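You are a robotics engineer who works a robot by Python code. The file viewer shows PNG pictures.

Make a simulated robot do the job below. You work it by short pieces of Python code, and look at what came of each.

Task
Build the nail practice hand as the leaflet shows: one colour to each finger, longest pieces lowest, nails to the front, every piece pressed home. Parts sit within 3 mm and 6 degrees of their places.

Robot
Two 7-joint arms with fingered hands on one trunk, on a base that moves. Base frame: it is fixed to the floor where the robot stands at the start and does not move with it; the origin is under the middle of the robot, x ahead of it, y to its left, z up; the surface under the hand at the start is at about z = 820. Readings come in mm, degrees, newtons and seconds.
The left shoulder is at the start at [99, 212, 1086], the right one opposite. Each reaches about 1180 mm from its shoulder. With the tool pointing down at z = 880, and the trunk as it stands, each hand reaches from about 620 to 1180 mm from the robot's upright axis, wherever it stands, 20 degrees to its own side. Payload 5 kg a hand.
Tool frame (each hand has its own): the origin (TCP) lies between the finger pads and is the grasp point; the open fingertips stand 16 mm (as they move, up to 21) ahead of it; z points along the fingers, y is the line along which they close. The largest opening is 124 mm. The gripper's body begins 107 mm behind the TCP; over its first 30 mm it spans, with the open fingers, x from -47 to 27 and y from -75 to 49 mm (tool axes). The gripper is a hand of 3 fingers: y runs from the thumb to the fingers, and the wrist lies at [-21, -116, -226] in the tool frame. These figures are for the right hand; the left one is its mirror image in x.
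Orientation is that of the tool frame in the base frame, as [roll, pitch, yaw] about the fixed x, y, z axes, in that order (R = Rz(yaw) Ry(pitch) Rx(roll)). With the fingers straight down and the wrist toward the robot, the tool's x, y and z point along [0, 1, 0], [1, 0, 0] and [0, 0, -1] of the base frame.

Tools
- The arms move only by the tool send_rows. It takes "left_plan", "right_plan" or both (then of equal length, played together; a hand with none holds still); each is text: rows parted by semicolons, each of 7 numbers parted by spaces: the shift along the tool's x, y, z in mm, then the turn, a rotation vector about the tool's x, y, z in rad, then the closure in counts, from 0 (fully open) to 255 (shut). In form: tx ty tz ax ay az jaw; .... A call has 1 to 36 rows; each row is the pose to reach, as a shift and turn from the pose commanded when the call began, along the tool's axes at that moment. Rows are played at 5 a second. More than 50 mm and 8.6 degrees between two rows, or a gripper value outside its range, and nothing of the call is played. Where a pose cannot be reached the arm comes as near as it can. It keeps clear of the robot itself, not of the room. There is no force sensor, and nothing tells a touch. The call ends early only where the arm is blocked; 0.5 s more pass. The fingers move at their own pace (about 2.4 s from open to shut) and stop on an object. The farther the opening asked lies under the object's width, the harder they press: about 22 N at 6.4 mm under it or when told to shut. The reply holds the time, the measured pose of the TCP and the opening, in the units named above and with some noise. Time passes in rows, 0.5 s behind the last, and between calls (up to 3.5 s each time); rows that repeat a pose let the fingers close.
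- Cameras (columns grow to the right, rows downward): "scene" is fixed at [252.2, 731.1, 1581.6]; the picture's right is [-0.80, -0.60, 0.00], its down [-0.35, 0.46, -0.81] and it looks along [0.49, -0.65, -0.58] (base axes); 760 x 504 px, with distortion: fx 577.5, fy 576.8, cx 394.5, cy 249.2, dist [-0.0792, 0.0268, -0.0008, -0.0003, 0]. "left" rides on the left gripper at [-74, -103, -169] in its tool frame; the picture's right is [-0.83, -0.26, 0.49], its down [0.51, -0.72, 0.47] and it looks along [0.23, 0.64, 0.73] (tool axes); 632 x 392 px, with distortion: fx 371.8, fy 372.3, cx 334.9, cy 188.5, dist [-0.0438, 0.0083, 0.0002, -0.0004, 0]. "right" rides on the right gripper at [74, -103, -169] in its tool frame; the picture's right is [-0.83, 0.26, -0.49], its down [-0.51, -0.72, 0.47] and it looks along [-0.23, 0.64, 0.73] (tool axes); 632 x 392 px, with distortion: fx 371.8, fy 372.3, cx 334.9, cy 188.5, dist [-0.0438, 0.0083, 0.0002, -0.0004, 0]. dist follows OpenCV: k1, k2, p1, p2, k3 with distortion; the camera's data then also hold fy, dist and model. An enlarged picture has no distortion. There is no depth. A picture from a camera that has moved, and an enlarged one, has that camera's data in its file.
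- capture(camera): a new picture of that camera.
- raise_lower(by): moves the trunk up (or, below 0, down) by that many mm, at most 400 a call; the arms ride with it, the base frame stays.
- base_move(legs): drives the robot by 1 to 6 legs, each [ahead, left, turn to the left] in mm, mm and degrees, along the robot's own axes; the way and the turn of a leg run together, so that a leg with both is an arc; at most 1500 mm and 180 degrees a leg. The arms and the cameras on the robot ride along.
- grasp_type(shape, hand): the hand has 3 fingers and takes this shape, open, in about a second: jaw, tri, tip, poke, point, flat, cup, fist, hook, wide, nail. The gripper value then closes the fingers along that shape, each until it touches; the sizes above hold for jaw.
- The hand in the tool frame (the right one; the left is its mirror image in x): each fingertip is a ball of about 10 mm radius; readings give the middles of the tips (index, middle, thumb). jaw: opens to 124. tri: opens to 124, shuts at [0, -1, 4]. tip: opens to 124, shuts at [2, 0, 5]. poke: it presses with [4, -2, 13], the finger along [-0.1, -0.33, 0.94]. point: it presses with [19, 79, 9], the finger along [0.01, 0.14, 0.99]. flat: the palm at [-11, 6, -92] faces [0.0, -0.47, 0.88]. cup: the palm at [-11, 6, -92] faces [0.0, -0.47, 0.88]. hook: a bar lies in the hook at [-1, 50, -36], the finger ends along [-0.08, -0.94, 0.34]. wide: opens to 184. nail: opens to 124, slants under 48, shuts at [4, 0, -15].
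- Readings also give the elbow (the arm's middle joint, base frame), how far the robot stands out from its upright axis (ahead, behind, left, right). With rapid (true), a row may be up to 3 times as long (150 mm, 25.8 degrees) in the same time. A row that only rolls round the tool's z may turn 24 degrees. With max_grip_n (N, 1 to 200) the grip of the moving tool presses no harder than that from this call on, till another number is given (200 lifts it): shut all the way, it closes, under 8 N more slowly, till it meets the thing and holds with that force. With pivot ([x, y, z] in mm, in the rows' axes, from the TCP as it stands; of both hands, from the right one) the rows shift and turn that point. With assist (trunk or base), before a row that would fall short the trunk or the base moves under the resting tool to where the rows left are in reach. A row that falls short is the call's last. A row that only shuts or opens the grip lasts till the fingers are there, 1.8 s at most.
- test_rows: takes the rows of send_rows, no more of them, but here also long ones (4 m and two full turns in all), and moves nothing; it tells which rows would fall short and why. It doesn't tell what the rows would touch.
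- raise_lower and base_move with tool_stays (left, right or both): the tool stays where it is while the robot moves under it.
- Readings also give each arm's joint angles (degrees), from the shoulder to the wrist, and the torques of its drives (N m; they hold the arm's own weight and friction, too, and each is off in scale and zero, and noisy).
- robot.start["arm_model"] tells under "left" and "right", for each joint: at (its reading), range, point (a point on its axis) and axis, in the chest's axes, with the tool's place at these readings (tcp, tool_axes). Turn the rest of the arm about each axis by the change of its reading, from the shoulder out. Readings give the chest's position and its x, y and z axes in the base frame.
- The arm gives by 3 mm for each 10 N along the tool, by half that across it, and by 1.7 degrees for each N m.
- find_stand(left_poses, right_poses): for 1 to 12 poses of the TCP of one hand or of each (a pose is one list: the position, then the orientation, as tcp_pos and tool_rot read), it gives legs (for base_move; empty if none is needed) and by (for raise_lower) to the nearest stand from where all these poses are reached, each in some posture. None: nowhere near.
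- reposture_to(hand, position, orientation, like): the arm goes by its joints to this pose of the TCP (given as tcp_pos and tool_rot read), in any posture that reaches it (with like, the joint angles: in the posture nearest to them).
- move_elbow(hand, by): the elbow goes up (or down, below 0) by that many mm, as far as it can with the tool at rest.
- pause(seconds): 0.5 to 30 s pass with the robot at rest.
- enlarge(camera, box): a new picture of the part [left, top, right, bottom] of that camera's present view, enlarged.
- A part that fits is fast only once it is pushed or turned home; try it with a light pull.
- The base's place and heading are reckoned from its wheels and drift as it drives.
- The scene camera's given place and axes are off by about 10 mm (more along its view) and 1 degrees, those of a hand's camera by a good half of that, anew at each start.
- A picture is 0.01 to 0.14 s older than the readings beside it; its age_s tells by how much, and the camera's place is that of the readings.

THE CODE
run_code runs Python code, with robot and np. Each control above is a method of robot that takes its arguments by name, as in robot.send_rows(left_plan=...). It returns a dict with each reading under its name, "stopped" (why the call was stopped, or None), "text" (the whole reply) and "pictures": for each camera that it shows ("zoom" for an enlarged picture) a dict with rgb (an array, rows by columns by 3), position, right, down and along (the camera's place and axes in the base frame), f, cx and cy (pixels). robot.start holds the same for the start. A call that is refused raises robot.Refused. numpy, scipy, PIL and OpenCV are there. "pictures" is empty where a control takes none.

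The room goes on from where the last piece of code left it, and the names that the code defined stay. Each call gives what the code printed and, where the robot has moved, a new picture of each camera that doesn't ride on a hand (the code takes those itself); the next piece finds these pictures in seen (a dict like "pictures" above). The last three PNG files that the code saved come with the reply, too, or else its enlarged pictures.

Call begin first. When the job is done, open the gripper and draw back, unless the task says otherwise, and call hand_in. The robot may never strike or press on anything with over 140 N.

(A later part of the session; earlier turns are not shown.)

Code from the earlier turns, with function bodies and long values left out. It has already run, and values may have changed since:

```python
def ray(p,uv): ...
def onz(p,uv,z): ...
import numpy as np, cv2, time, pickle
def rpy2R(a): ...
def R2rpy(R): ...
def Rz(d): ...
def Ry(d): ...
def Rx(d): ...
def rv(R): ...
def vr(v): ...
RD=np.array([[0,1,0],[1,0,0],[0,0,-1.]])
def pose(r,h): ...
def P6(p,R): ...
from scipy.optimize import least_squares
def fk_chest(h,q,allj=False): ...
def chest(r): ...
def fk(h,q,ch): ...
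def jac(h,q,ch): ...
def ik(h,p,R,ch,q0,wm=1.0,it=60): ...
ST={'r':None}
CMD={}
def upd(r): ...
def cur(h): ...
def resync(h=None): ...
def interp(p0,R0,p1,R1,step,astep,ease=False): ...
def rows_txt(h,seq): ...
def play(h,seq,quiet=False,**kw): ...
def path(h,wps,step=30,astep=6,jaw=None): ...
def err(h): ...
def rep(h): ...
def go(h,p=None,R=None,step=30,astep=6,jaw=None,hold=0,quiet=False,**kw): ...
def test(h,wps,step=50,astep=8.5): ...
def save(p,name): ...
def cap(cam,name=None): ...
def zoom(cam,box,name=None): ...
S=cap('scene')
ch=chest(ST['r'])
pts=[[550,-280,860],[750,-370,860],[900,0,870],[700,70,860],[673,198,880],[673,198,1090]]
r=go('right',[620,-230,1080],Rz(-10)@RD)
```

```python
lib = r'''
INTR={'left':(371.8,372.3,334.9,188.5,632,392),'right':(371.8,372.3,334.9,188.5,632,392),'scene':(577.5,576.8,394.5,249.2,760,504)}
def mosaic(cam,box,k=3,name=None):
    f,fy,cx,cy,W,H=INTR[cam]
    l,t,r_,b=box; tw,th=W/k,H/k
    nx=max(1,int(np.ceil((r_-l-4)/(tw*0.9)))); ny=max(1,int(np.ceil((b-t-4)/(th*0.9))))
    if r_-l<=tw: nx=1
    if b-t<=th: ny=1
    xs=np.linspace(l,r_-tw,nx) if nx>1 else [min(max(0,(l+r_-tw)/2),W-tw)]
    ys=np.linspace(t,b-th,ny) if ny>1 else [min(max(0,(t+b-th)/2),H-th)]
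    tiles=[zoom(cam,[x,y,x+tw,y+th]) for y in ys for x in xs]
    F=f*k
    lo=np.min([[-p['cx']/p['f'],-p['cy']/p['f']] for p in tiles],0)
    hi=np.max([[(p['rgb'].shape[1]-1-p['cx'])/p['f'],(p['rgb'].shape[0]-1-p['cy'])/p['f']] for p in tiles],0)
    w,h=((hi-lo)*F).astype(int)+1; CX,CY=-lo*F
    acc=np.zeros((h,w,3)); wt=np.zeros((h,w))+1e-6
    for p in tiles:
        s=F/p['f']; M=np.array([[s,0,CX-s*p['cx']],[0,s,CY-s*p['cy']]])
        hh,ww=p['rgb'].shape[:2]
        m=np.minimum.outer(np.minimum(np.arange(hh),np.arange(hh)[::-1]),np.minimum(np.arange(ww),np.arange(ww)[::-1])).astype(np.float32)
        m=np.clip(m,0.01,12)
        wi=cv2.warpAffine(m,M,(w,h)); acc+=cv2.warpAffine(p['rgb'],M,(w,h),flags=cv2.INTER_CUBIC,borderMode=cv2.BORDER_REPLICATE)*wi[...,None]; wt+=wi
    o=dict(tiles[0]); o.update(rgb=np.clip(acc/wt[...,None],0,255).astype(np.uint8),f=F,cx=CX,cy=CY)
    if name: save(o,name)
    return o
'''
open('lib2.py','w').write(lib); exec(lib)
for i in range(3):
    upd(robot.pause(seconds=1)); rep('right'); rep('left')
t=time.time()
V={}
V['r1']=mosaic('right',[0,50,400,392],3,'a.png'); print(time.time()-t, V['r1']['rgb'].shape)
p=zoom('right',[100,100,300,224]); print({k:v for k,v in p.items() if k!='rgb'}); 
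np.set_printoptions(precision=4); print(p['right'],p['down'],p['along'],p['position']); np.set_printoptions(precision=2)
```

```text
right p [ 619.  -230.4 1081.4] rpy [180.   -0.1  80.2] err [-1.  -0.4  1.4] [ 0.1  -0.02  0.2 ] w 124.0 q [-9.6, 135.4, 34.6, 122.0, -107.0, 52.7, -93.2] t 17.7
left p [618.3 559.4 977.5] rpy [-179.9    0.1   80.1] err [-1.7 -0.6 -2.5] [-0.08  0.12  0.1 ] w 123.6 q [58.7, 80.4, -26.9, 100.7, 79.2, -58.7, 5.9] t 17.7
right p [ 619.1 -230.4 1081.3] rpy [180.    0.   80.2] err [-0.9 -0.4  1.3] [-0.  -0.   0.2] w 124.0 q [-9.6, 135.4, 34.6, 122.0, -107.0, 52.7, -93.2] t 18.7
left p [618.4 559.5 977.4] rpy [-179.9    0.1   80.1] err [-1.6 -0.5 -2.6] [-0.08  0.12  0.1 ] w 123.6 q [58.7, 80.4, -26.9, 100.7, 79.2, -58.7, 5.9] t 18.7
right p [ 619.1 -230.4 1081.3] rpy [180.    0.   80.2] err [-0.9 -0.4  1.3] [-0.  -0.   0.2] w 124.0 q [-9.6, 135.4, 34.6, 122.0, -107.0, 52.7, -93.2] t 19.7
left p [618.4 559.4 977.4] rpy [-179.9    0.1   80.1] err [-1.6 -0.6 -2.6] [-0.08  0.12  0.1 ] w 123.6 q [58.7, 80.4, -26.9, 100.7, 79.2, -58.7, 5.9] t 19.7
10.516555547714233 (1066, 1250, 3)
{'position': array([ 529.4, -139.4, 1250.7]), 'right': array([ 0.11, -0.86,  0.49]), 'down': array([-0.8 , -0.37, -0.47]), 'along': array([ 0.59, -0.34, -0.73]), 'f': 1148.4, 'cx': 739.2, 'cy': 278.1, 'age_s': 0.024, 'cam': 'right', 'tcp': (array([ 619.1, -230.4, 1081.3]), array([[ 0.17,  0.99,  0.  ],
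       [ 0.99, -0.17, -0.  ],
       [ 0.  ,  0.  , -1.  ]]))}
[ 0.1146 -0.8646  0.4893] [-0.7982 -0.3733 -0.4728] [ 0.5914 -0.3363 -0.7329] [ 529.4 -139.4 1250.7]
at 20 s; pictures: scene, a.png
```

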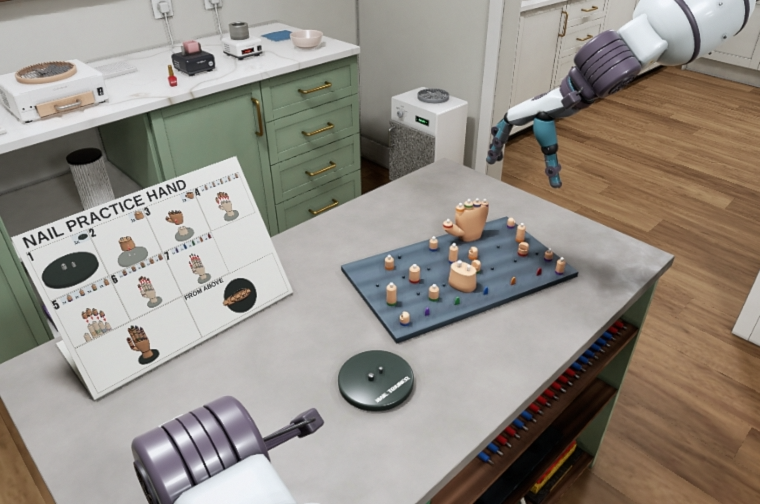

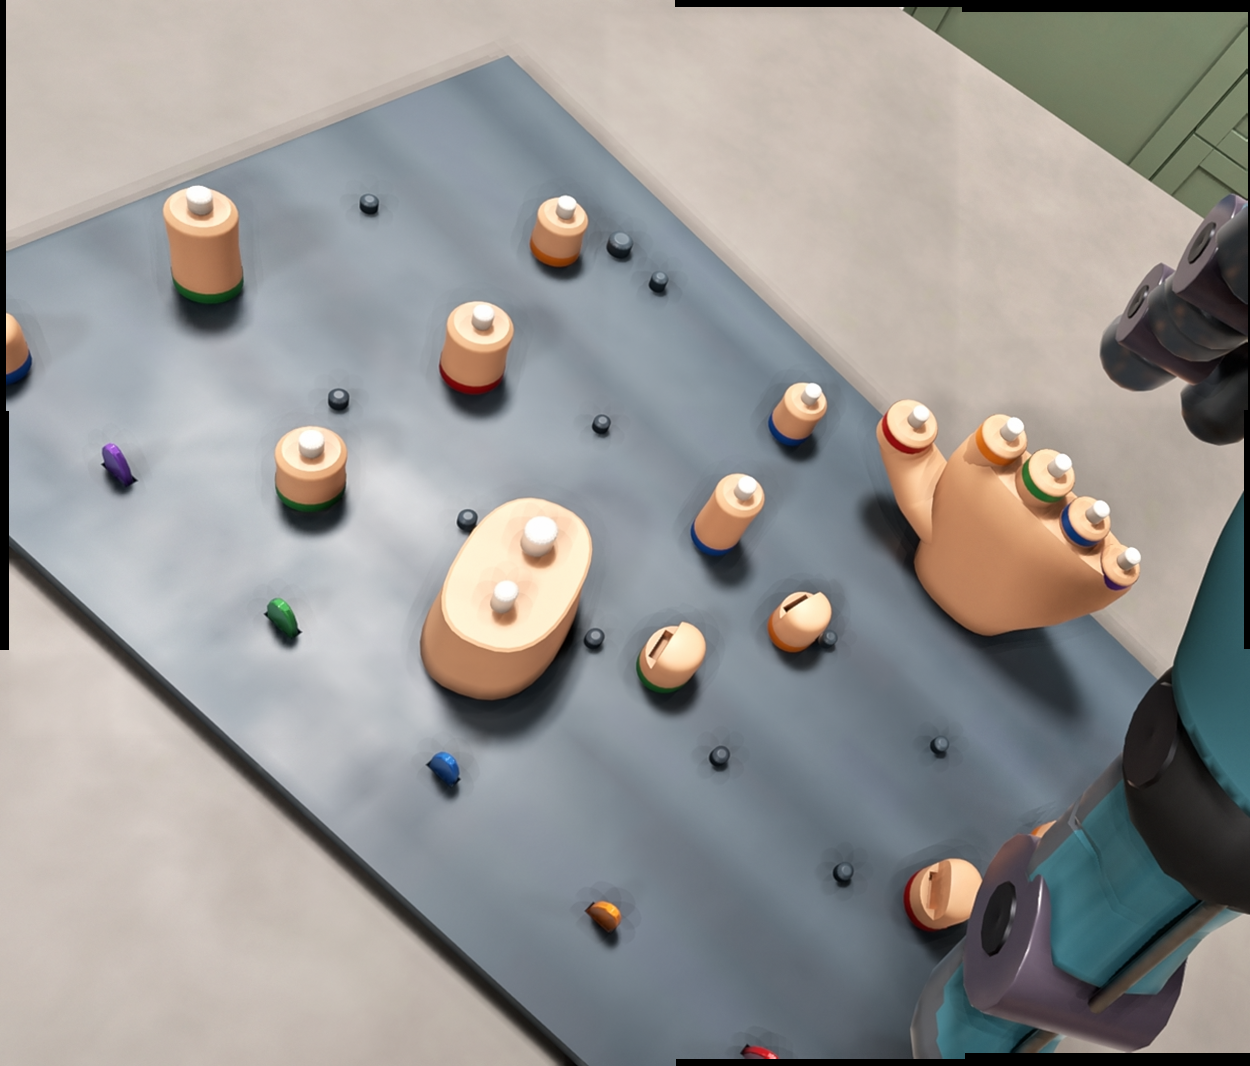

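```python
lib = r'''
def camR(p): 
    M=np.array([p['right'],p['down'],p['along']],float).T
    u,s,vt=np.linalg.svd(M); return u@vt
NOM={}
def nominal(p):
    tp,tR=p['tcp']; return tR.T@(np.array(p['position'])-tp), tR.T@camR(p)
def look(h,X,R,uv,dist):
    c,Rc=NOM[h]; f,fy,cx,cy,W,H=INTR[h]
    d=np.array([(uv[0]-cx)/f,(uv[1]-cy)/f,1.]); d/=np.linalg.norm(d)
    return np.array(X,float)-R@(c+Rc@d*dist)
'''
open('lib3.py','w').write(lib); exec(lib)
np.set_printoptions(precision=4)
for i in range(3):
    p=cap('right'); print(p['position'],p['along'],p['right'],nominal(p)[0])
NOM['right']=nominal(V['r1']); NOM['left']=nominal(cap('left')); print(NOM)
np.set_printoptions(precision=2)
C=[750,-130,860]
cands={'r2':Rz(-60)@RD,'r3':Rz(-35)@Ry(20)@RD,'r4':Rz(20)@RD,'r5':Rz(-10)@Ry(-20)@RD,'r6':Rz(-20)@Rx(-20)@RD,'r7':Rz(-20)@Rx(20)@RD}
for k,R in cands.items():
    p=look('right',C,R,(180,220),400); q,e,m=ik('right',p,R,chest(ST['r']),ST['r']['right_joint angles']); print(k,p,q,e,m)
```

```text
[ 529.4 -139.4 1250.7] [ 0.5914 -0.3363 -0.7329] [ 0.1146 -0.8646  0.4893] [  74.4043 -103.8802 -169.4   ]
[ 529.4 -139.4 1250.7] [ 0.5914 -0.3363 -0.7329] [ 0.1146 -0.8646  0.4893] [  74.4043 -103.8802 -169.4   ]
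[ 529.4 -139.4 1250.7] [ 0.5914 -0.3363 -0.7329] [ 0.1146 -0.8646  0.4893] [  74.4043 -103.8802 -169.4   ]
{'right': (array([  74.4043, -103.8802, -169.4   ]), array([[-0.8325, -0.5037, -0.2308],
       [ 0.2601, -0.723 ,  0.64  ],
       [-0.4892,  0.4728,  0.7329]])), 'left': (array([ -72.8528, -104.2696, -169.4914]), array([[-0.8294,  0.5074,  0.2336],
       [-0.2604, -0.7212,  0.6419],
       [ 0.4942,  0.4716,  0.7304]]))}
r2 [ 627.53 -120.71 1050.16] [-36.41 147.    64.38 110.5  -99.25  97.85 -45.03] 34.117711554720614 0.0
r3 [ 691.77 -213.04 1062.39] [-30.8  139.15  55.61  97.31 -85.43  73.66 -93.83] 5.911800764260214e-13 7.846138822887269
r4 [ 719.58 -249.   1050.16] [ -26.59  129.84   46.88  102.82  -91.14   38.76 -146.78] 3.7366144427146146e-13 17.15827120766386
r5 [ 604.22 -207.28 1015.  ] [ -27.61  129.8    43.22  134.52 -148.99   71.01  -68.35] 3.549453958091281e-13 9.48111623873288
r6 [ 674.54 -134.74 1073.38] [ -36.68  147.     65.33  105.44 -109.02   92.    -94.29] 35.136455154219576 0.0
r7 [ 630.05 -256.97 1004.01] [ -21.96  120.29   38.25  123.26 -125.42   45.84  -74.86] 3.344701964274958e-13 20.744438755671098
at 20 s; pictures: none, as the robot has not moved
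```

```python
def safe_go(h,p,R,**kw):
    t=test(h,[(p,R)])
    if not t.startswith('every row is in reach'):
        print('NOT OK',t); return None
    return go(h,p,R,**kw)
for k in ['r7','r5','r4','r3','r6','r2']:
    R=cands[k]; p=look('right',C,R,(180,220),420)
    r=safe_go('right',p,R,hold=3)
    if r is None: continue
    V[k]=mosaic('right',[0,50,380,392],3); print(k,nominal(V[k])[0],np.degrees(rv(nominal(V[k])[1]@NOM['right'][1].T)))
def sheet(ims,name,cols=3,w=620):
    ims=[(i['rgb'] if isinstance(i,dict) else i) for i in ims]
    ims=[cv2.resize(i,(w,int(i.shape[0]*w/i.shape[1])),interpolation=cv2.INTER_AREA) for i in ims]
    h=max(i.shape[0] for i in ims); rows=(len(ims)+cols-1)//cols
    o=np.zeros((h*rows,w*cols,3),np.uint8)
    for n,i in enumerate(ims): o[n//cols*h:n//cols*h+i.shape[0],n%cols*w:n%cols*w+w]=i
    save(o,name)
sheet([V[k] for k in sorted(V) if k!='r1'],'a.png'); print(sorted(V))
```

```text
right p [ 617.9 -262.9 1020.1] rpy [179.7 -19.9  69.8] err [-1.48 -1.92 -0.34] [-0.19 -0.23 -0.3 ] w 124.0 q [-15.6, 120.7, 33.1, 125.2, -124.2, 44.9, -74.1] t 21.4
r7 [  74.68 -104.46 -168.88] [ 0.01 -0.06 -0.27]
right p [ 586.7 -206.2 1029.8] rpy [160.   -0.5  79.9] err [-3.22 -0.07  0.87] [ 0.49 -0.09 -0.1 ] w 124.0 q [-19.2, 133.4, 36.0, 137.2, -147.3, 68.7, -62.8] t 23.1
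r5 [  74.16 -102.47 -169.63] [-0.09 -0.2  -0.11]
right p [ 709.4 -253.  1067.2] rpy [180.    0.  109.8] err [-2.51  0.23 -0.94] [-0.   0.  -0.2] w 124.0 q [-17.9, 133.7, 36.2, 104.3, -85.1, 33.1, -147.3] t 25.3
r4 [  73.87 -102.43 -168.7 ] [-0.07 -0.16 -0.16]
right p [ 687.5 -212.8 1082.6] rpy [-160.1    0.    54.8] err [-1.87  0.21  0.36] [-0.06 -0.08 -0.2 ] w 124.0 q [-27.2, 140.2, 52.8, 97.6, -82.6, 73.0, -94.3] t 28.1
r3 [  75.08 -104.82 -169.55] [ 0.   -0.23 -0.2 ]
right p [ 666.  -126.5 1091.8] rpy [179.9  19.8  69.8] err [-2.08  0.69  1.06] [ 0.16 -0.16 -0.17] w 124.0 q [-51.3, 146.7, 87.3, 106.0, -119.0, 107.8, -100.4] t 30.6
r6 [  73.62 -103.07 -168.47] [-0.04 -0.29 -0.07]
right p [ 620.1 -113.3 1069.4] rpy [180.   -0.1  29.8] err [-1.93  0.58  1.26] [ 0.05 -0.09 -0.2 ] w 124.0 q [-50.5, 146.7, 83.1, 110.8, -107.3, 112.6, -47.8] t 32.8
r2 [  74.24 -102.16 -169.07] [ 0.06 -0.21 -0.18]
['r1', 'r2', 'r3', 'r4', 'r5', 'r6', 'r7']
at 33 s; pictures: scene, a.png
```

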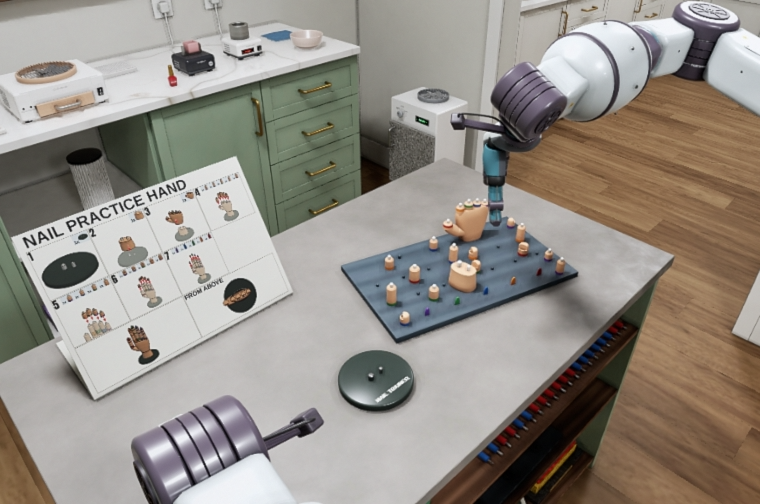

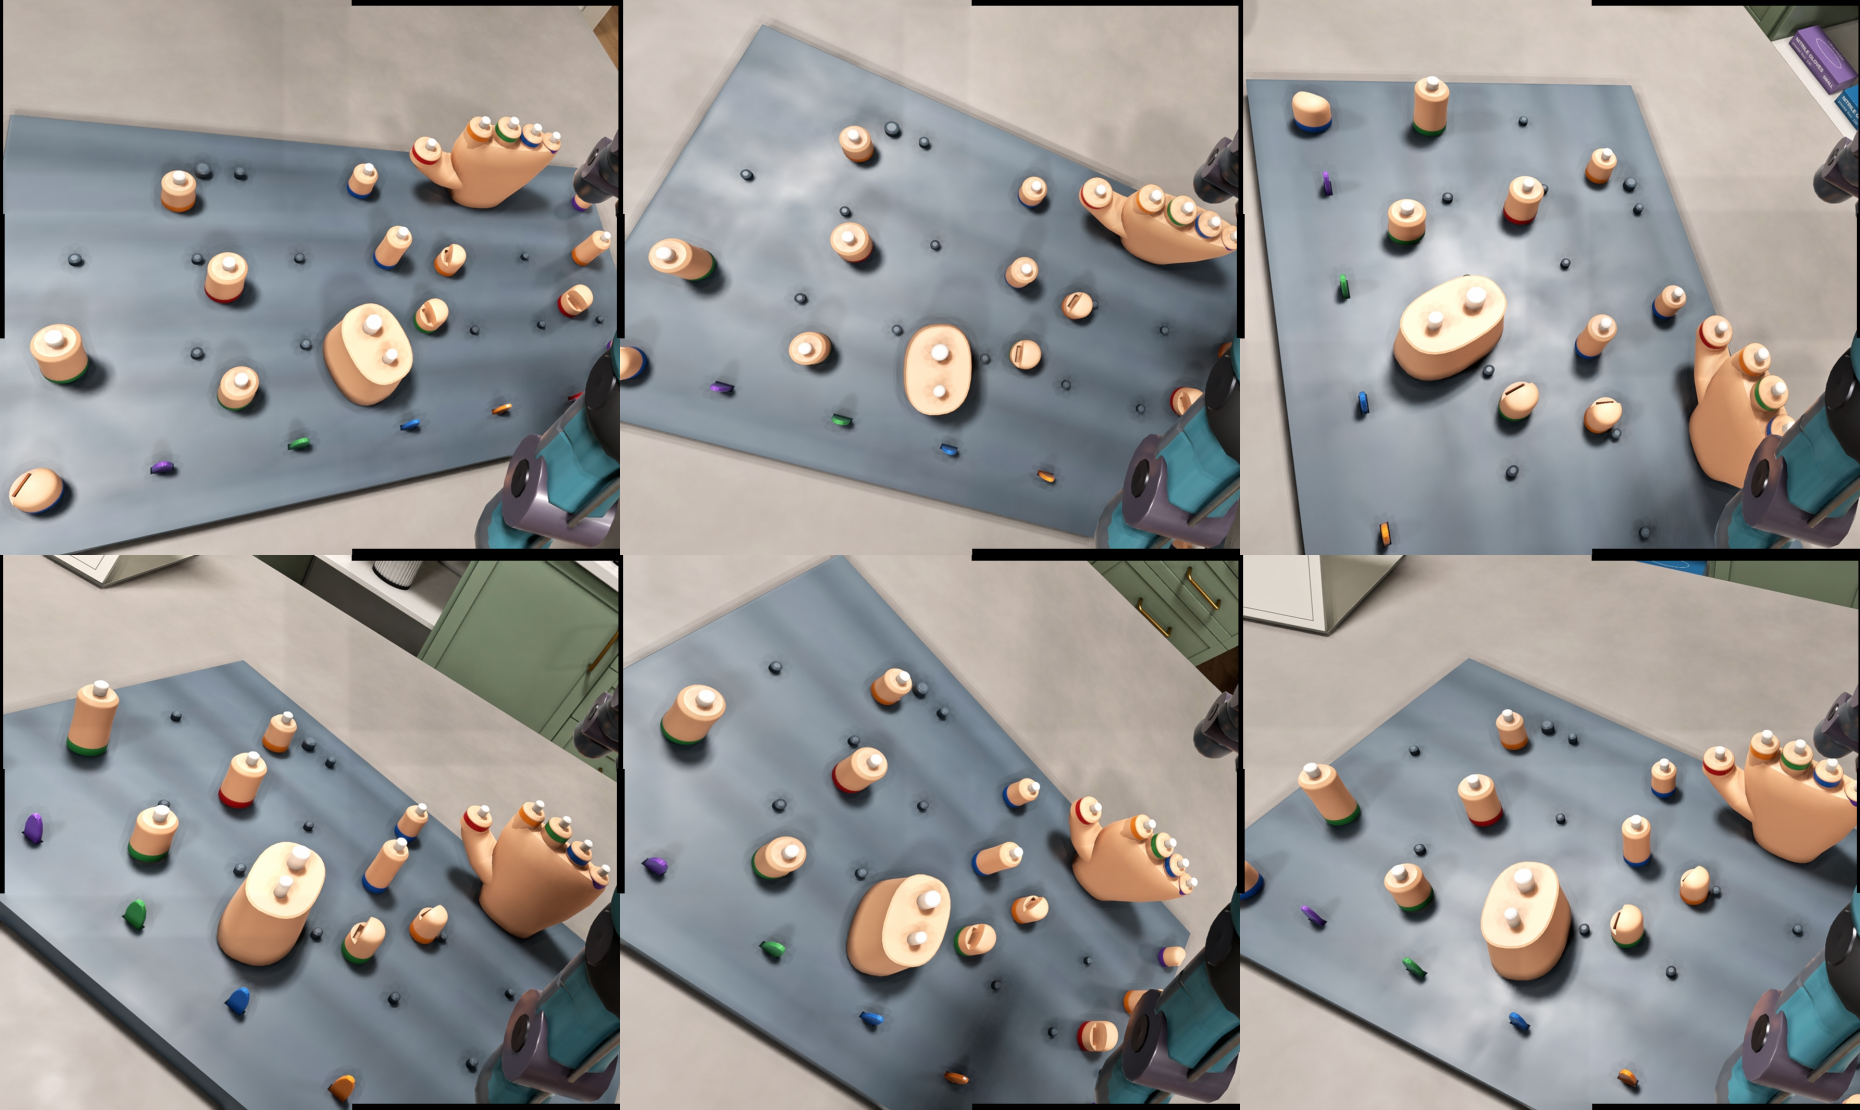

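```python
lib = r'''
DCAL={'right':np.zeros(6),'left':np.zeros(6),'scene':np.zeros(6)}
def campose(p,d=None):
    if d is None: d=DCAL[p['cam']]
    R=camR(p); o=np.array(p['position'],float)
    o,R=o+R@d[:3], R@vr(np.radians(d[3:]))
    if 'fix' in p: o,R=o+p['fix'][:3], vr(np.radians(p['fix'][3:]))@R
    return o,R
def proj(p,X,d=None,cp=None):
    o,R=campose(p,d) if cp is None else cp
    Y=(np.asarray(X,float)-o)@R
    x=Y[...,0]/Y[...,2]; y=Y[...,1]/Y[...,2]
    if p.get('dist') is not None:
        k1,k2,p1,p2,k3=p['dist']; r2=x*x+y*y; s=1+k1*r2+k2*r2*r2
        x,y=x*s+2*p1*x*y+p2*(r2+2*x*x), y*s+p1*(r2+2*y*y)+2*p2*x*y
    return np.stack([p['cx']+p['f']*x,p['cy']+p.get('fy',p['f'])*y],-1)
def ray(p,uv):
    u,v=uv; fy=p.get('fy',p['f'])
    x=(u-p['cx'])/p['f']; y=(v-p['cy'])/fy
    if p.get('dist') is not None:
        K=np.array([[p['f'],0,p['cx']],[0,fy,p['cy']],[0,0,1.]])
        x,y=cv2.undistortPoints(np.array([[[u,v]]],float),K,np.array(p['dist'],float))[0,0]
    o,R=campose(p); d=R@np.array([x,y,1.])
    return o,d/np.linalg.norm(d)
def onz(p,uv,z):
    o,d=ray(p,uv); return o+d*(z-o[2])/d[2]
def tri(obs):
    A=np.zeros((3,3)); b=np.zeros(3); rs=[ray(p,uv) for p,uv in obs]
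    for o,d in rs:
        M=np.eye(3)-np.outer(d,d); A+=M; b+=M@o
    X=np.linalg.solve(A,b)
    return X,[float(np.linalg.norm(np.cross(X-o,d))) for o,d in rs]
def crop(p,uv,hw,s=1):
    M=np.array([[s,0,hw*s-s*uv[0]],[0,s,hw*s-s*uv[1]]],float)
    return cv2.warpAffine(p['rgb'],M,(int(2*hw*s),int(2*hw*s)),flags=cv2.INTER_CUBIC)
def sheet(ims,name,cols=3,w=620):
    ims=[(i['rgb'] if isinstance(i,dict) else i) for i in ims]
    ims=[cv2.resize(i,(w,int(i.shape[0]*w/i.shape[1])),interpolation=cv2.INTER_AREA) if i.shape[1]!=w else i for i in ims]
    h=max(i.shape[0] for i in ims); rows=(len(ims)+cols-1)//cols
    o=np.zeros((h*rows,w*cols,3),np.uint8)
    for n,i in enumerate(ims): o[n//cols*h:n//cols*h+i.shape[0],n%cols*w:n%cols*w+w]=i
    save(o,name)
def safe_go(h,p,R,**kw):
    t=test(h,[(p,R)])
    if not t.startswith('every row is in reach'):
        print('NOT OK',t); return None
    return go(h,p,R,**kw)
'''
open('lib4.py','w').write(lib); exec(lib)
a=dict(Gp=(199,200),Om=(567,207),Rp=(483,317),Gm=(311,443),Bm=(812,394),Bp=(745,489),W1=(539,536),W2=(504,597),Pt=(919,416),Pi=(1013,430),Pm=(1061,465),Pr=(1099,512))
b=dict(Gp=(661,253),Om=(854,138),Rp=(849,238),Gm=(804,349),Bm=(1034,187),Bp=(1024,269),W1=(939,352),W2=(939,392),Pt=(1098,188),Pi=(1156,196),Pm=(1188,207),Pr=(1215,221))
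s=V['r3']['rgb'].shape[1]/620
PG={}
for k in a:
    PG[k],e=tri([(V['r1'],a[k]),(V['r3'],((b[k][0]-620)*s,b[k][1]*s))]); print(k,PG[k],np.round(e,2))
ims=[crop(V[v],proj(V[v],PG[k]),35,2) for v in sorted(V) for k in PG]
sheet(ims,'a.png',12,140)
```

```text
Gp [768.67   1.   891.17] [1.97 1.97]
Om [835.83 -93.01 881.16] [2.14 2.14]
Rp [770.87 -87.18 885.54] [2.51 2.51]
Gm [708.49 -60.3  876.93] [2.22 2.22]
Bm [ 799.97 -204.46  877.67] [0.86 0.86]
Bp [ 741.82 -189.97  887.25] [1.15 1.15]
W1 [ 695.85 -133.07  892.97] [1.9 1.9]
W2 [ 672.57 -131.23  894.14] [2.01 2.01]
Pt [ 790.47 -242.6   904.57] [0.79 0.79]
Pi [ 774.48 -268.92  940.46] [1.14 1.14]
Pm [ 765.24 -288.62  944.17] [1.05 1.05]
Pr [ 755.65 -309.35  939.08] [1.03 1.03]
at 33 s; pictures: a.png
```

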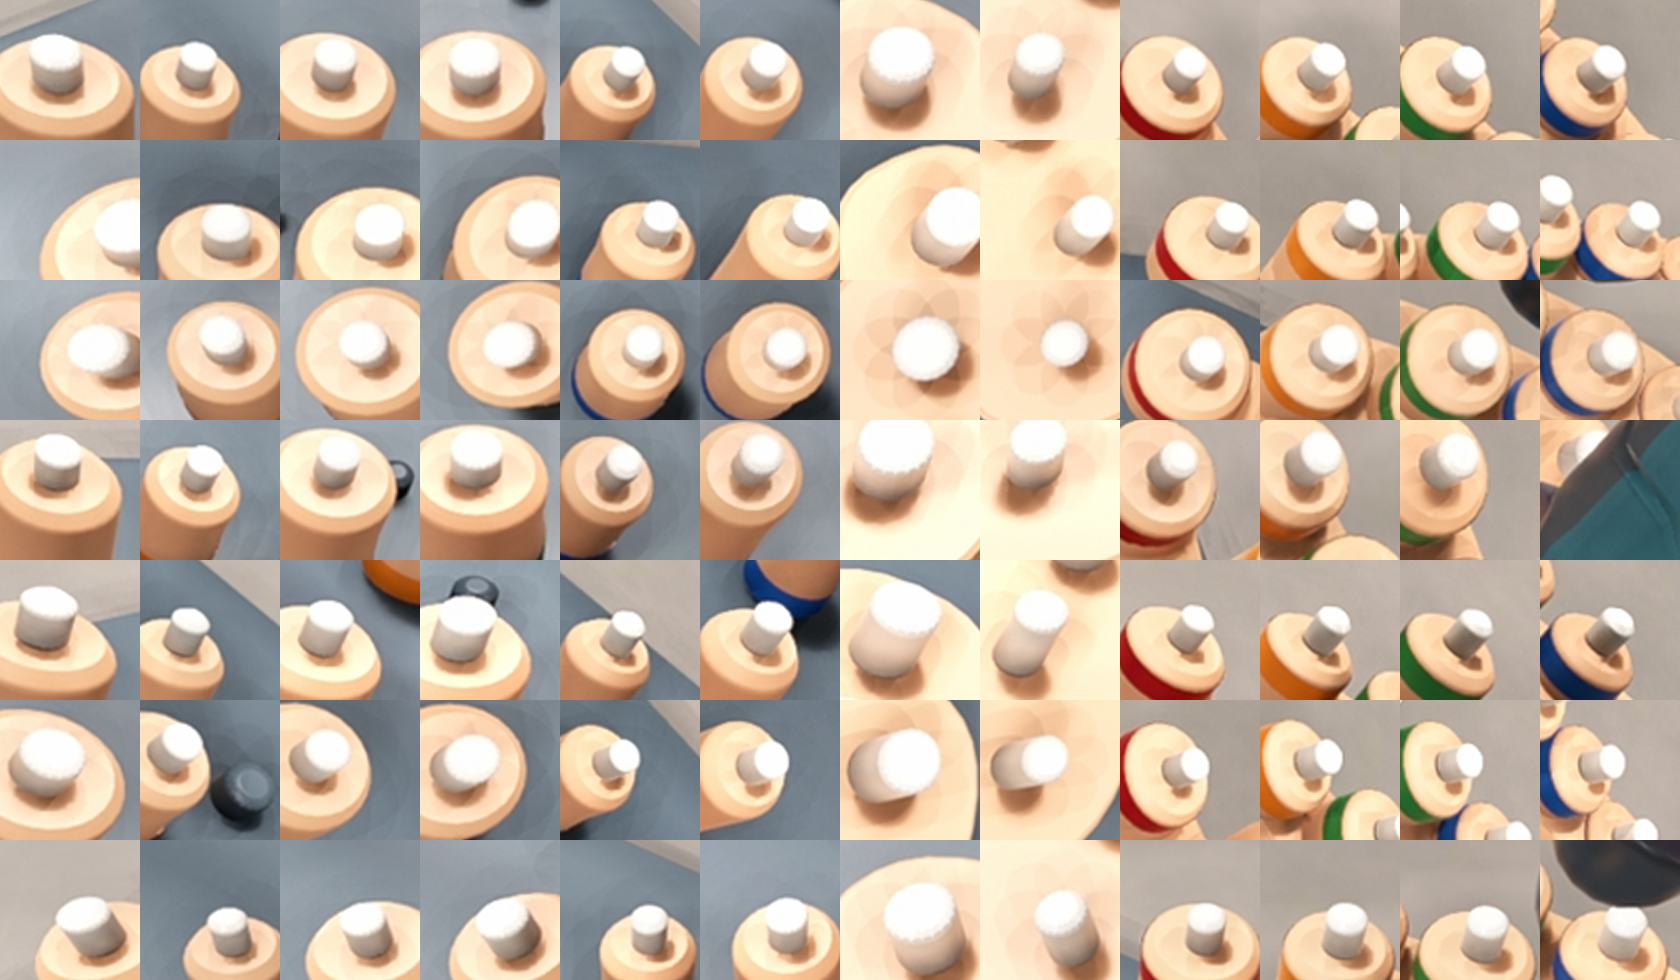

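```python
lib = r'''
from scipy import ndimage as ndi
def pegtop(p,uv,hw=40,thr=None,show=None):
    c=crop(p,uv,hw,2).astype(float); m=ndi.gaussian_filter(c.min(2),1.0)
    t=(m.max()-20) if thr is None else thr
    if m.max()<200: return None
    lab,n=ndi.label(m>t)
    best=None
    for i in range(1,n+1):
        yy,xx=np.nonzero(lab==i)
        if len(xx)<60: continue
        d=np.hypot(xx.mean()-2*hw,yy.mean()-2*hw)
        if xx.min()==0 or yy.min()==0 or xx.max()==4*hw-1 or yy.max()==4*hw-1: continue
        if best is None or d<best[0]: best=(d,i,xx.mean(),yy.mean())
    if best is None: return None
    if show is not None:
        c=c.astype(np.uint8); mk=(lab==best[1]); c[mk^ndi.binary_erosion(mk)]=(255,0,0); show.append(c)
    return np.array(uv)+(np.array(best[2:])-2*hw)/2
'''
open('lib5.py','w').write(lib); exec(lib)
OBS=[];sh=[]
for v in sorted(V):
    for k in PG:
        if (v,k)==('r4','Pr'): continue
        uv=proj(V[v],PG[k]); q=pegtop(V[v],uv,50,show=sh)
        if q is not None: OBS.append((v,k,q))
sheet(sh,'a.png',12,140)
keys=list(PG)
def ba(mode):
    def cp(v,d):
        p=V[v]
        if mode=='cam': return campose(p,d)
        tp,tR=p['tcp']; c,Rc=NOM['right']; o,R=tp+tR@c,tR@Rc
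        return o+R@d[:3],R@vr(np.radians(d[3:]))
    def res(x):
        d=x[:6]; X=x[6:].reshape(-1,3); C={v:cp(v,d) for v in V}
        return np.concatenate([proj(V[v],X[keys.index(k)],cp=C[v])-q for v,k,q in OBS])
    s=least_squares(res,np.r_[np.zeros(6),np.array([PG[k] for k in keys]).ravel()],loss='soft_l1')
    e=s.fun.reshape(-1,2); print(mode,s.x[:6],'rms',np.sqrt((e**2).mean()))
    for v in sorted(V): 
        ee=e[[o[0]==v for o in OBS]]; print('  ',v,len(ee),ee.mean(0),ee.std(0))
    return s
s1=ba('cam'); s2=ba('tcp')
print(s1.x[6:].reshape(-1,3))
```

```text
cam [-8.15  5.16 -4.47 -0.65  0.23  0.36] rms 1.2253891640755912
   r1 12 [0.48 0.02] [0.24 0.33]
   r2 12 [-1.74  1.06] [0.64 0.41]
   r3 12 [1.54 1.05] [0.33 0.38]
   r4 11 [-1.78  0.22] [0.48 0.57]
   r5 12 [0.53 0.22] [0.43 1.  ]
   r6 12 [-0.3  -1.39] [0.43 0.48]
   r7 12 [ 0.23 -1.94] [0.42 0.7 ]
tcp [-9.18  6.53  0.82 -0.24  0.09 -1.12] rms 1.0931688238808763
   r1 12 [-0.02  0.28] [0.29 0.64]
   r2 12 [-0.01 -0.2 ] [0.13 0.25]
   r3 12 [ 0.19 -0.42] [0.36 0.25]
   r4 11 [-0.47 -0.69] [0.47 0.63]
   r5 12 [2.   1.11] [1.02 0.7 ]
   r6 12 [ 0.13 -0.51] [0.13 0.35]
   r7 12 [-1.75  1.08] [1.22 1.15]
[[ 762.79    7.62  886.33]
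 [ 834.64  -86.53  868.71]
 [ 765.91  -80.12  877.16]
 [ 701.57  -52.92  870.97]
 [ 794.17 -201.11  868.9 ]
 [ 733.8  -185.29  882.31]
 [ 687.7  -126.55  890.12]
 [ 664.89 -124.21  890.23]
 [ 781.14 -238.85  900.38]
 [ 767.38 -265.61  933.91]
 [ 757.1  -285.46  937.92]
 [ 746.33 -305.62  933.9 ]]
at 33 s; pictures: a.png
```

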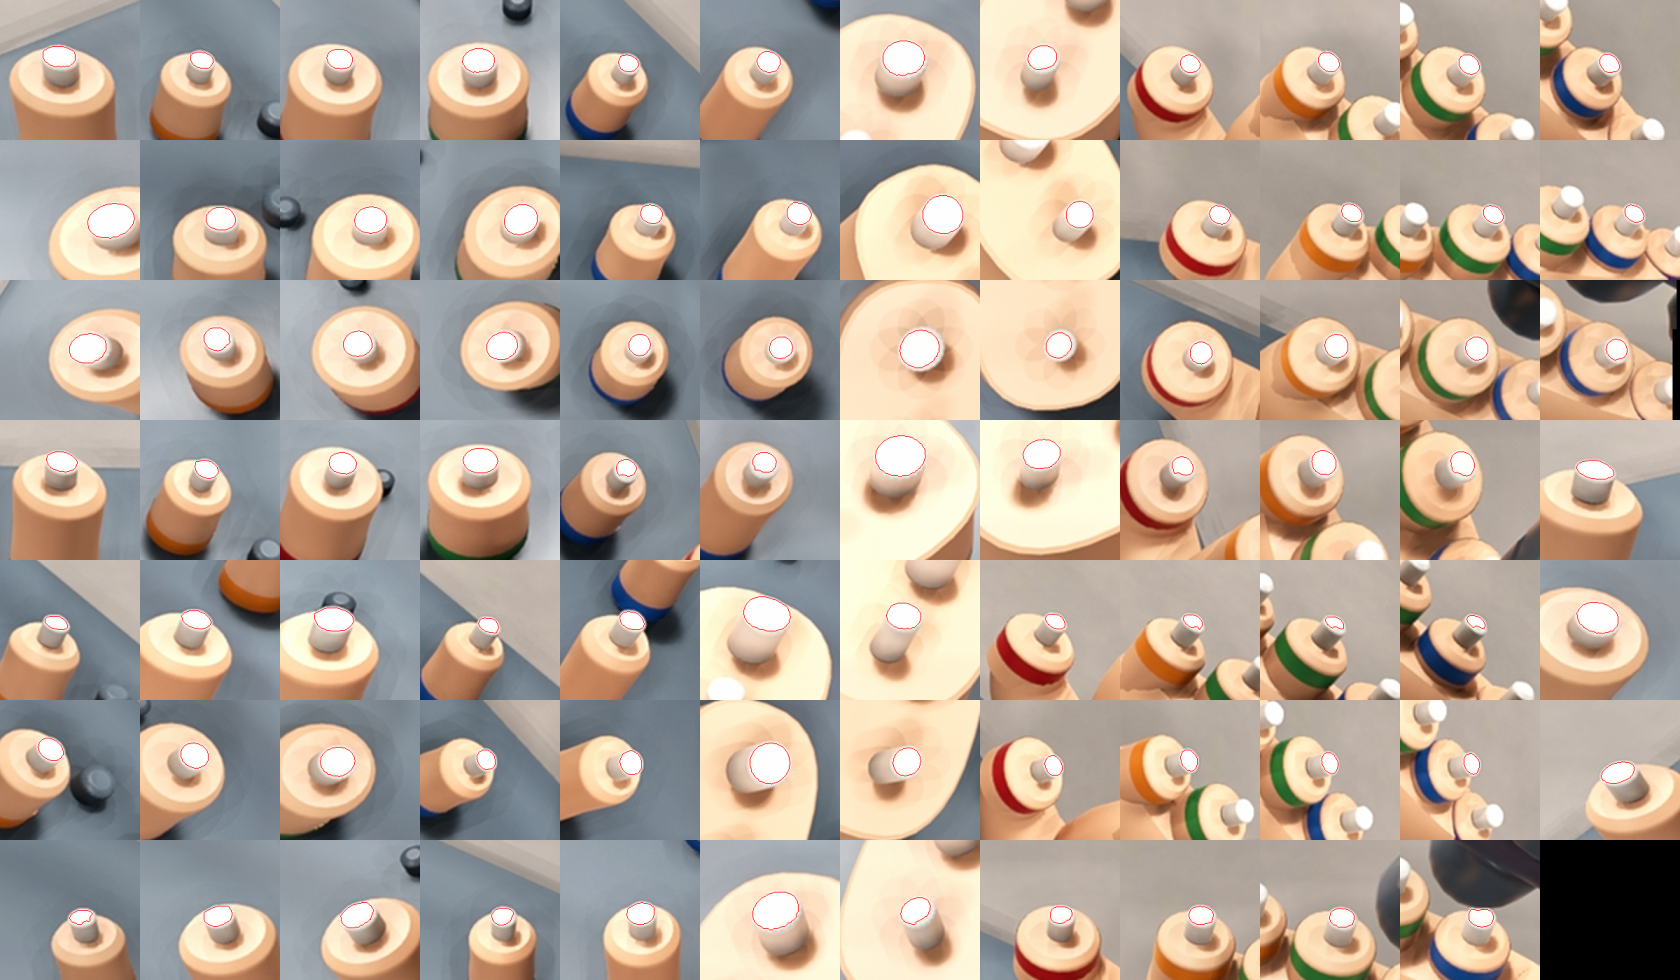

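```python
for i,k in enumerate(keys): PG[k]=s1.x[6:].reshape(-1,3)[i]
DCAL['right']=s1.x[:6].copy()
r=safe_go('right',[680,-170,1020],Rz(-25)@RD,hold=3)
r=upd(robot.move_elbow(hand='right',by=-150)); rep('right'); print(r['right_elbow'])
def nzoom(cam,X,k=6,name=None):
    f,fy,cx,cy,W,H=INTR[cam]
    p=cap(cam); u,v=proj(p,X); tw,th=W/k,H/k
    l=min(max(0,u-tw/2),W-tw); t=min(max(0,v-th/2),H-th)
    return zoom(cam,[l,t,l+tw,t+th],name)
p0,R0=CMD['right']
np.set_printoptions(precision=2)
LOG=[]
for d in [(0,0,0),(0,0,0),(0.5,0,0),(1,0,0),(2,0,0),(4,0,0),(2,0,0),(0,0,0),(0,1,0),(0,2,0),(0,4,0),(0,0,0),(0,0,20),(0,0,0),(30,0,0),(0,0,0)]:
    go('right',p0+d,R0,quiet=True,hold=2)
    z=nzoom('right',PG['Rp']); uv=proj(z,PG['Rp']); q=pegtop(z,uv,60)
    tp,tR=z['tcp']; c,Rc=NOM['right']
    X=onz(z,q,PG['Rp'][2])
    d_=s2.x[:6]; o,R=tp+tR@c,tR@Rc; o,R=o+R@d_[:3],R@vr(np.radians(d_[3:])); dd=R@np.array([(q[0]-z['cx'])/z['f'],(q[1]-z['cy'])/z['f'],1]); X2=o+dd*(s2.x[6:].reshape(-1,3)[2,2]-o[2])/dd[2]
    print(d,'tcp-cmd',tp-CMD['right'][0],'cam-cmd',z['position']-CMD['right'][0]-R0@c,'rot',np.degrees(rv(camR(z)@(R0@Rc).T)),'X(cam)',X[:2],'X(tcp)',X2[:2])
```

```text
right p [ 677.8 -170.1 1021.6] rpy [179.9  -0.2  64.8] err [-2.2 -0.1  1.6] [ 0.14 -0.18 -0.2 ] w 124.0 q [-46.3, 135.8, 71.1, 112.5, -119.7, 81.4, -82.5] t 34.7
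right p [ 677.  -171.1 1021.5] rpy [180.   -0.1  64.9] err [-3.  -1.1  1.5] [ 0.09 -0.04 -0.1 ] w 124.0 q [-65.9, 134.2, 95.6, 112.3, -128.1, 93.9, -91.1] t 36.2
[351.8, -533.3, 1219.2]
(0, 0, 0) tcp-cmd [-1.5 -0.4  0.8] cam-cmd [-2.1  -1.23  0.9 ] rot [-0.19  0.05 -0.02] X(cam) [764.46 -80.33] X(tcp) [765.4  -80.19]
(0, 0, 0) tcp-cmd [-1.5 -0.3  0.7] cam-cmd [-2.   -1.23  0.9 ] rot [-0.19  0.05 -0.02] X(cam) [764.65 -80.33] X(tcp) [765.45 -80.04]
(0.5, 0, 0) tcp-cmd [-2.3  0.3  0.7] cam-cmd [-2.5  -1.03  0.9 ] rot [-0.23 -0.    0.  ] X(cam) [764.27 -80.96] X(tcp) [764.39 -80.15]
(1, 0, 0) tcp-cmd [-1.1 -0.1  0.6] cam-cmd [-1.4  -0.03  0.5 ] rot [-0.22  0.06 -0.07] X(cam) [764.57 -79.58] X(tcp) [765.36 -80.1 ]
(2, 0, 0) tcp-cmd [-2.   0.9 -0.1] cam-cmd [-1.2   0.37  1.1 ] rot [-0.23  0.05  0.02] X(cam) [765.34 -79.55] X(tcp) [764.35 -79.54]
(4, 0, 0) tcp-cmd [-1.3  1.3  1.6] cam-cmd [-0.9   0.87  0.6 ] rot [-0.15  0.01  0.03] X(cam) [765.68 -79.09] X(tcp) [765.88 -79.85]
(2, 0, 0) tcp-cmd [-1.2  0.2 -0.1] cam-cmd [-1.5  -0.23  1.2 ] rot [-0.17 -0.07 -0.14] X(cam) [765.31 -80.34] X(tcp) [764.65 -80.32]
(0, 0, 0) tcp-cmd [-1.6  0.   1. ] cam-cmd [-2.4   0.47  1.4 ] rot [-0.15 -0.04  0.06] X(cam) [765.12 -79.46] X(tcp) [765.75 -81.07]
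(0, 1, 0) tcp-cmd [-1.5 -1.1  1.1] cam-cmd [-2.1  -0.83  1.6 ] rot [-0.11 -0.03  0.04] X(cam) [764.58 -79.52] X(tcp) [764.8  -81.03]
(0, 2, 0) tcp-cmd [-2.5  0.9  1.9] cam-cmd [-1.1   0.07  2.2 ] rot [-0.15  0.02 -0.03] X(cam) [766.15 -79.42] X(tcp) [764.86 -79.48]
(0, 4, 0) tcp-cmd [-1.2  0.1  2.4] cam-cmd [-1.7  -0.83  2.3 ] rot [-0.27 -0.01  0.02] X(cam) [766.09 -80.55] X(tcp) [766.68 -79.98]
(0, 0, 0) tcp-cmd [-2.1  1.   1.8] cam-cmd [-0.8   0.97  2.6 ] rot [-0.15  0.07 -0.03] X(cam) [765.88 -79.04] X(tcp) [764.72 -79.83]
(0, 0, 20) tcp-cmd [-3.1  0.8  0.6] cam-cmd [-2.4  -0.43  0.8 ] rot [-0.16  0.04  0.06] X(cam) [765.58 -79.86] X(tcp) [764.96 -79.8 ]
(0, 0, 0) tcp-cmd [-3.9  1.6  0.5] cam-cmd [-2.7  -0.33 -0.  ] rot [-0.21 -0.   -0.01] X(cam) [764.85 -80.12] X(tcp) [763.92 -78.77]
(30, 0, 0) tcp-cmd [ 0.6 -1.6  0.9] cam-cmd [-0.6  -1.53  1.7 ] rot [-0.16 -0.05 -0.05] X(cam) [766.27 -78.94] X(tcp) [767.38 -80.29]
(0, 0, 0) tcp-cmd [ 0.4 -0.9  2. ] cam-cmd [ 0.2  -0.53  2.3 ] rot [-0.21  0.01 -0.1 ] X(cam) [765.34 -79.95] X(tcp) [765.51 -80.72]
at 49 s; pictures: scene, 154_zoom.png, 157_zoom.png, 160_zoom.png
```

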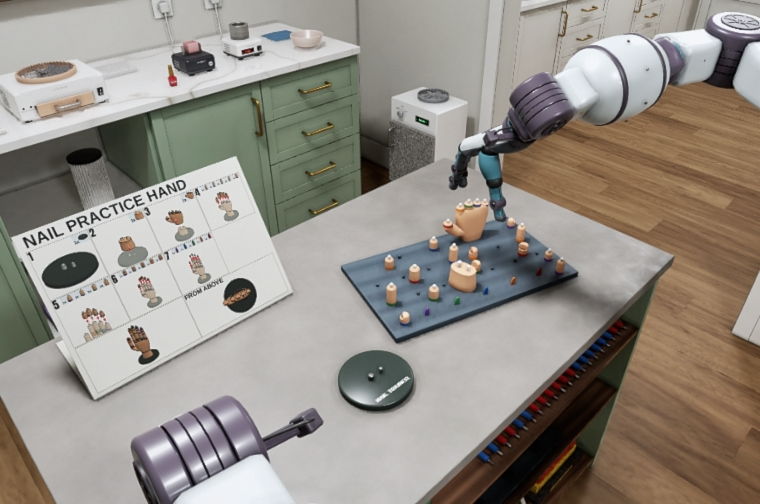

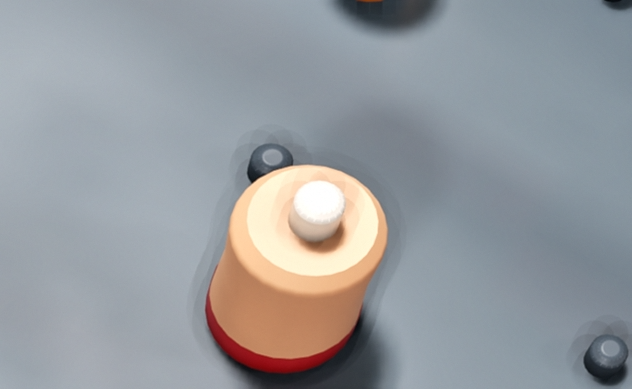

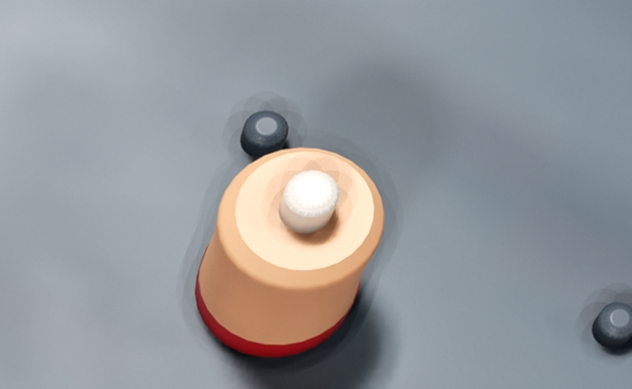

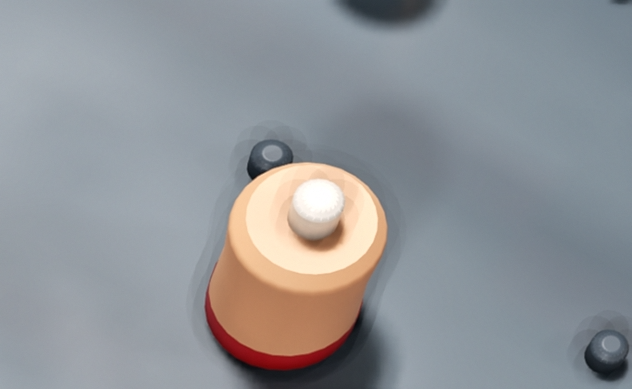

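```python
plan={'r8':([660,-290,860],Rz(-20)@RD,(190,200),360),
      'r9':([660,-290,860],Rz(15)@Ry(15)@RD,(190,200),380),
      'r10':([660,-290,860],Rz(-65)@RD,(190,200),380),
      'r11':([720,-30,860],Rz(-50)@RD,(190,200),340),
      'r12':([690,100,850],Rz(10)@RD,(170,200),380),
      'r13':([670,130,850],Rz(-30)@Ry(15)@RD,(170,220),380)}
for k,(C,R,uv,d) in plan.items():
    p=look('right',C,R,uv,d); print(k,p)
    if p[2]<990: p[2]=990
    r=safe_go('right',p,R,hold=3)
    if r is None: continue
    V[k]=mosaic('right',[0,50,380,392],3)
sheet([V[k] for k in plan if k in V],'a.png')
```

```text
r8 [ 560.54 -360.84 1005.16]
right p [ 557.  -361.6 1005. ] rpy [179.9   0.   70. ] err [-3.54 -0.76 -0.16] [-0.03 -0.09 -0.  ] w 124.0 q [-42.2, 103.9, 70.7, 129.2, -123.2, 76.7, -102.2] t 51.6
r9 [ 653.51 -397.38 1037.5 ]
right p [ 652.9 -396.3 1038.5] rpy [-165.2   -0.2  105.1] err [-0.61  1.08  1.  ] [ 0.25 -0.14  0.1 ] w 124.0 q [-40.1, 113.8, 71.6, 99.6, -88.3, 68.2, -161.8] t 53.9
r10 [ 534.2  -261.67 1022.64]
right p [ 532.4 -260.7 1025.2] rpy [180.   -0.2  25. ] err [-1.8   0.97  2.56] [ 0.08 -0.18  0.  ] w 124.0 q [-34.9, 129.1, 63.6, 128.1, -105.1, 103.4, -42.8] t 57.7
r11 [605.74 -48.06 987.68]
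NOT OK right hand would fall short: row 5 (row 5: joint 2, 6 at its end (1 is at the shoulder); short by 45.0 mm and 3.0 degrees; another posture of the arm reaches the last pose; with assist the robot looks for a place from which the rows are in reach)
right fingertips at the last pose, as now bent (base frame): [[657.0, -96.0, 987.0], [639.0, -113.0, 986.0], [558.0, 7.0, 989.0]]
r12 [ 640.86  -27.54 1015.5 ]
right p [ 640.5  -25.7 1016.4] rpy [179.8   0.   99.8] err [-0.36  1.84  0.9 ] [ 0.03 -0.2  -0.2 ] w 124.0 q [-40.1, 143.8, 67.3, 115.7, -116.5, 62.2, -100.7] t 60.9
r13 [ 607.73   41.74 1032.19]
NOT OK right hand would fall short: row 3, 4, 5, 6 (row 3: joint 2 at its end (1 is at the shoulder); short by 9.0 mm and 4.0 degrees; another posture of the arm reaches the last pose; with assist the robot looks for a place from which the rows are in reach)
right fingertips at the last pose, as now bent (base frame): [[670.0, 16.0, 1011.0], [658.0, -6.0, 1010.0], [546.0, 77.0, 1050.0]]
at 61 s; pictures: scene, a.png
```

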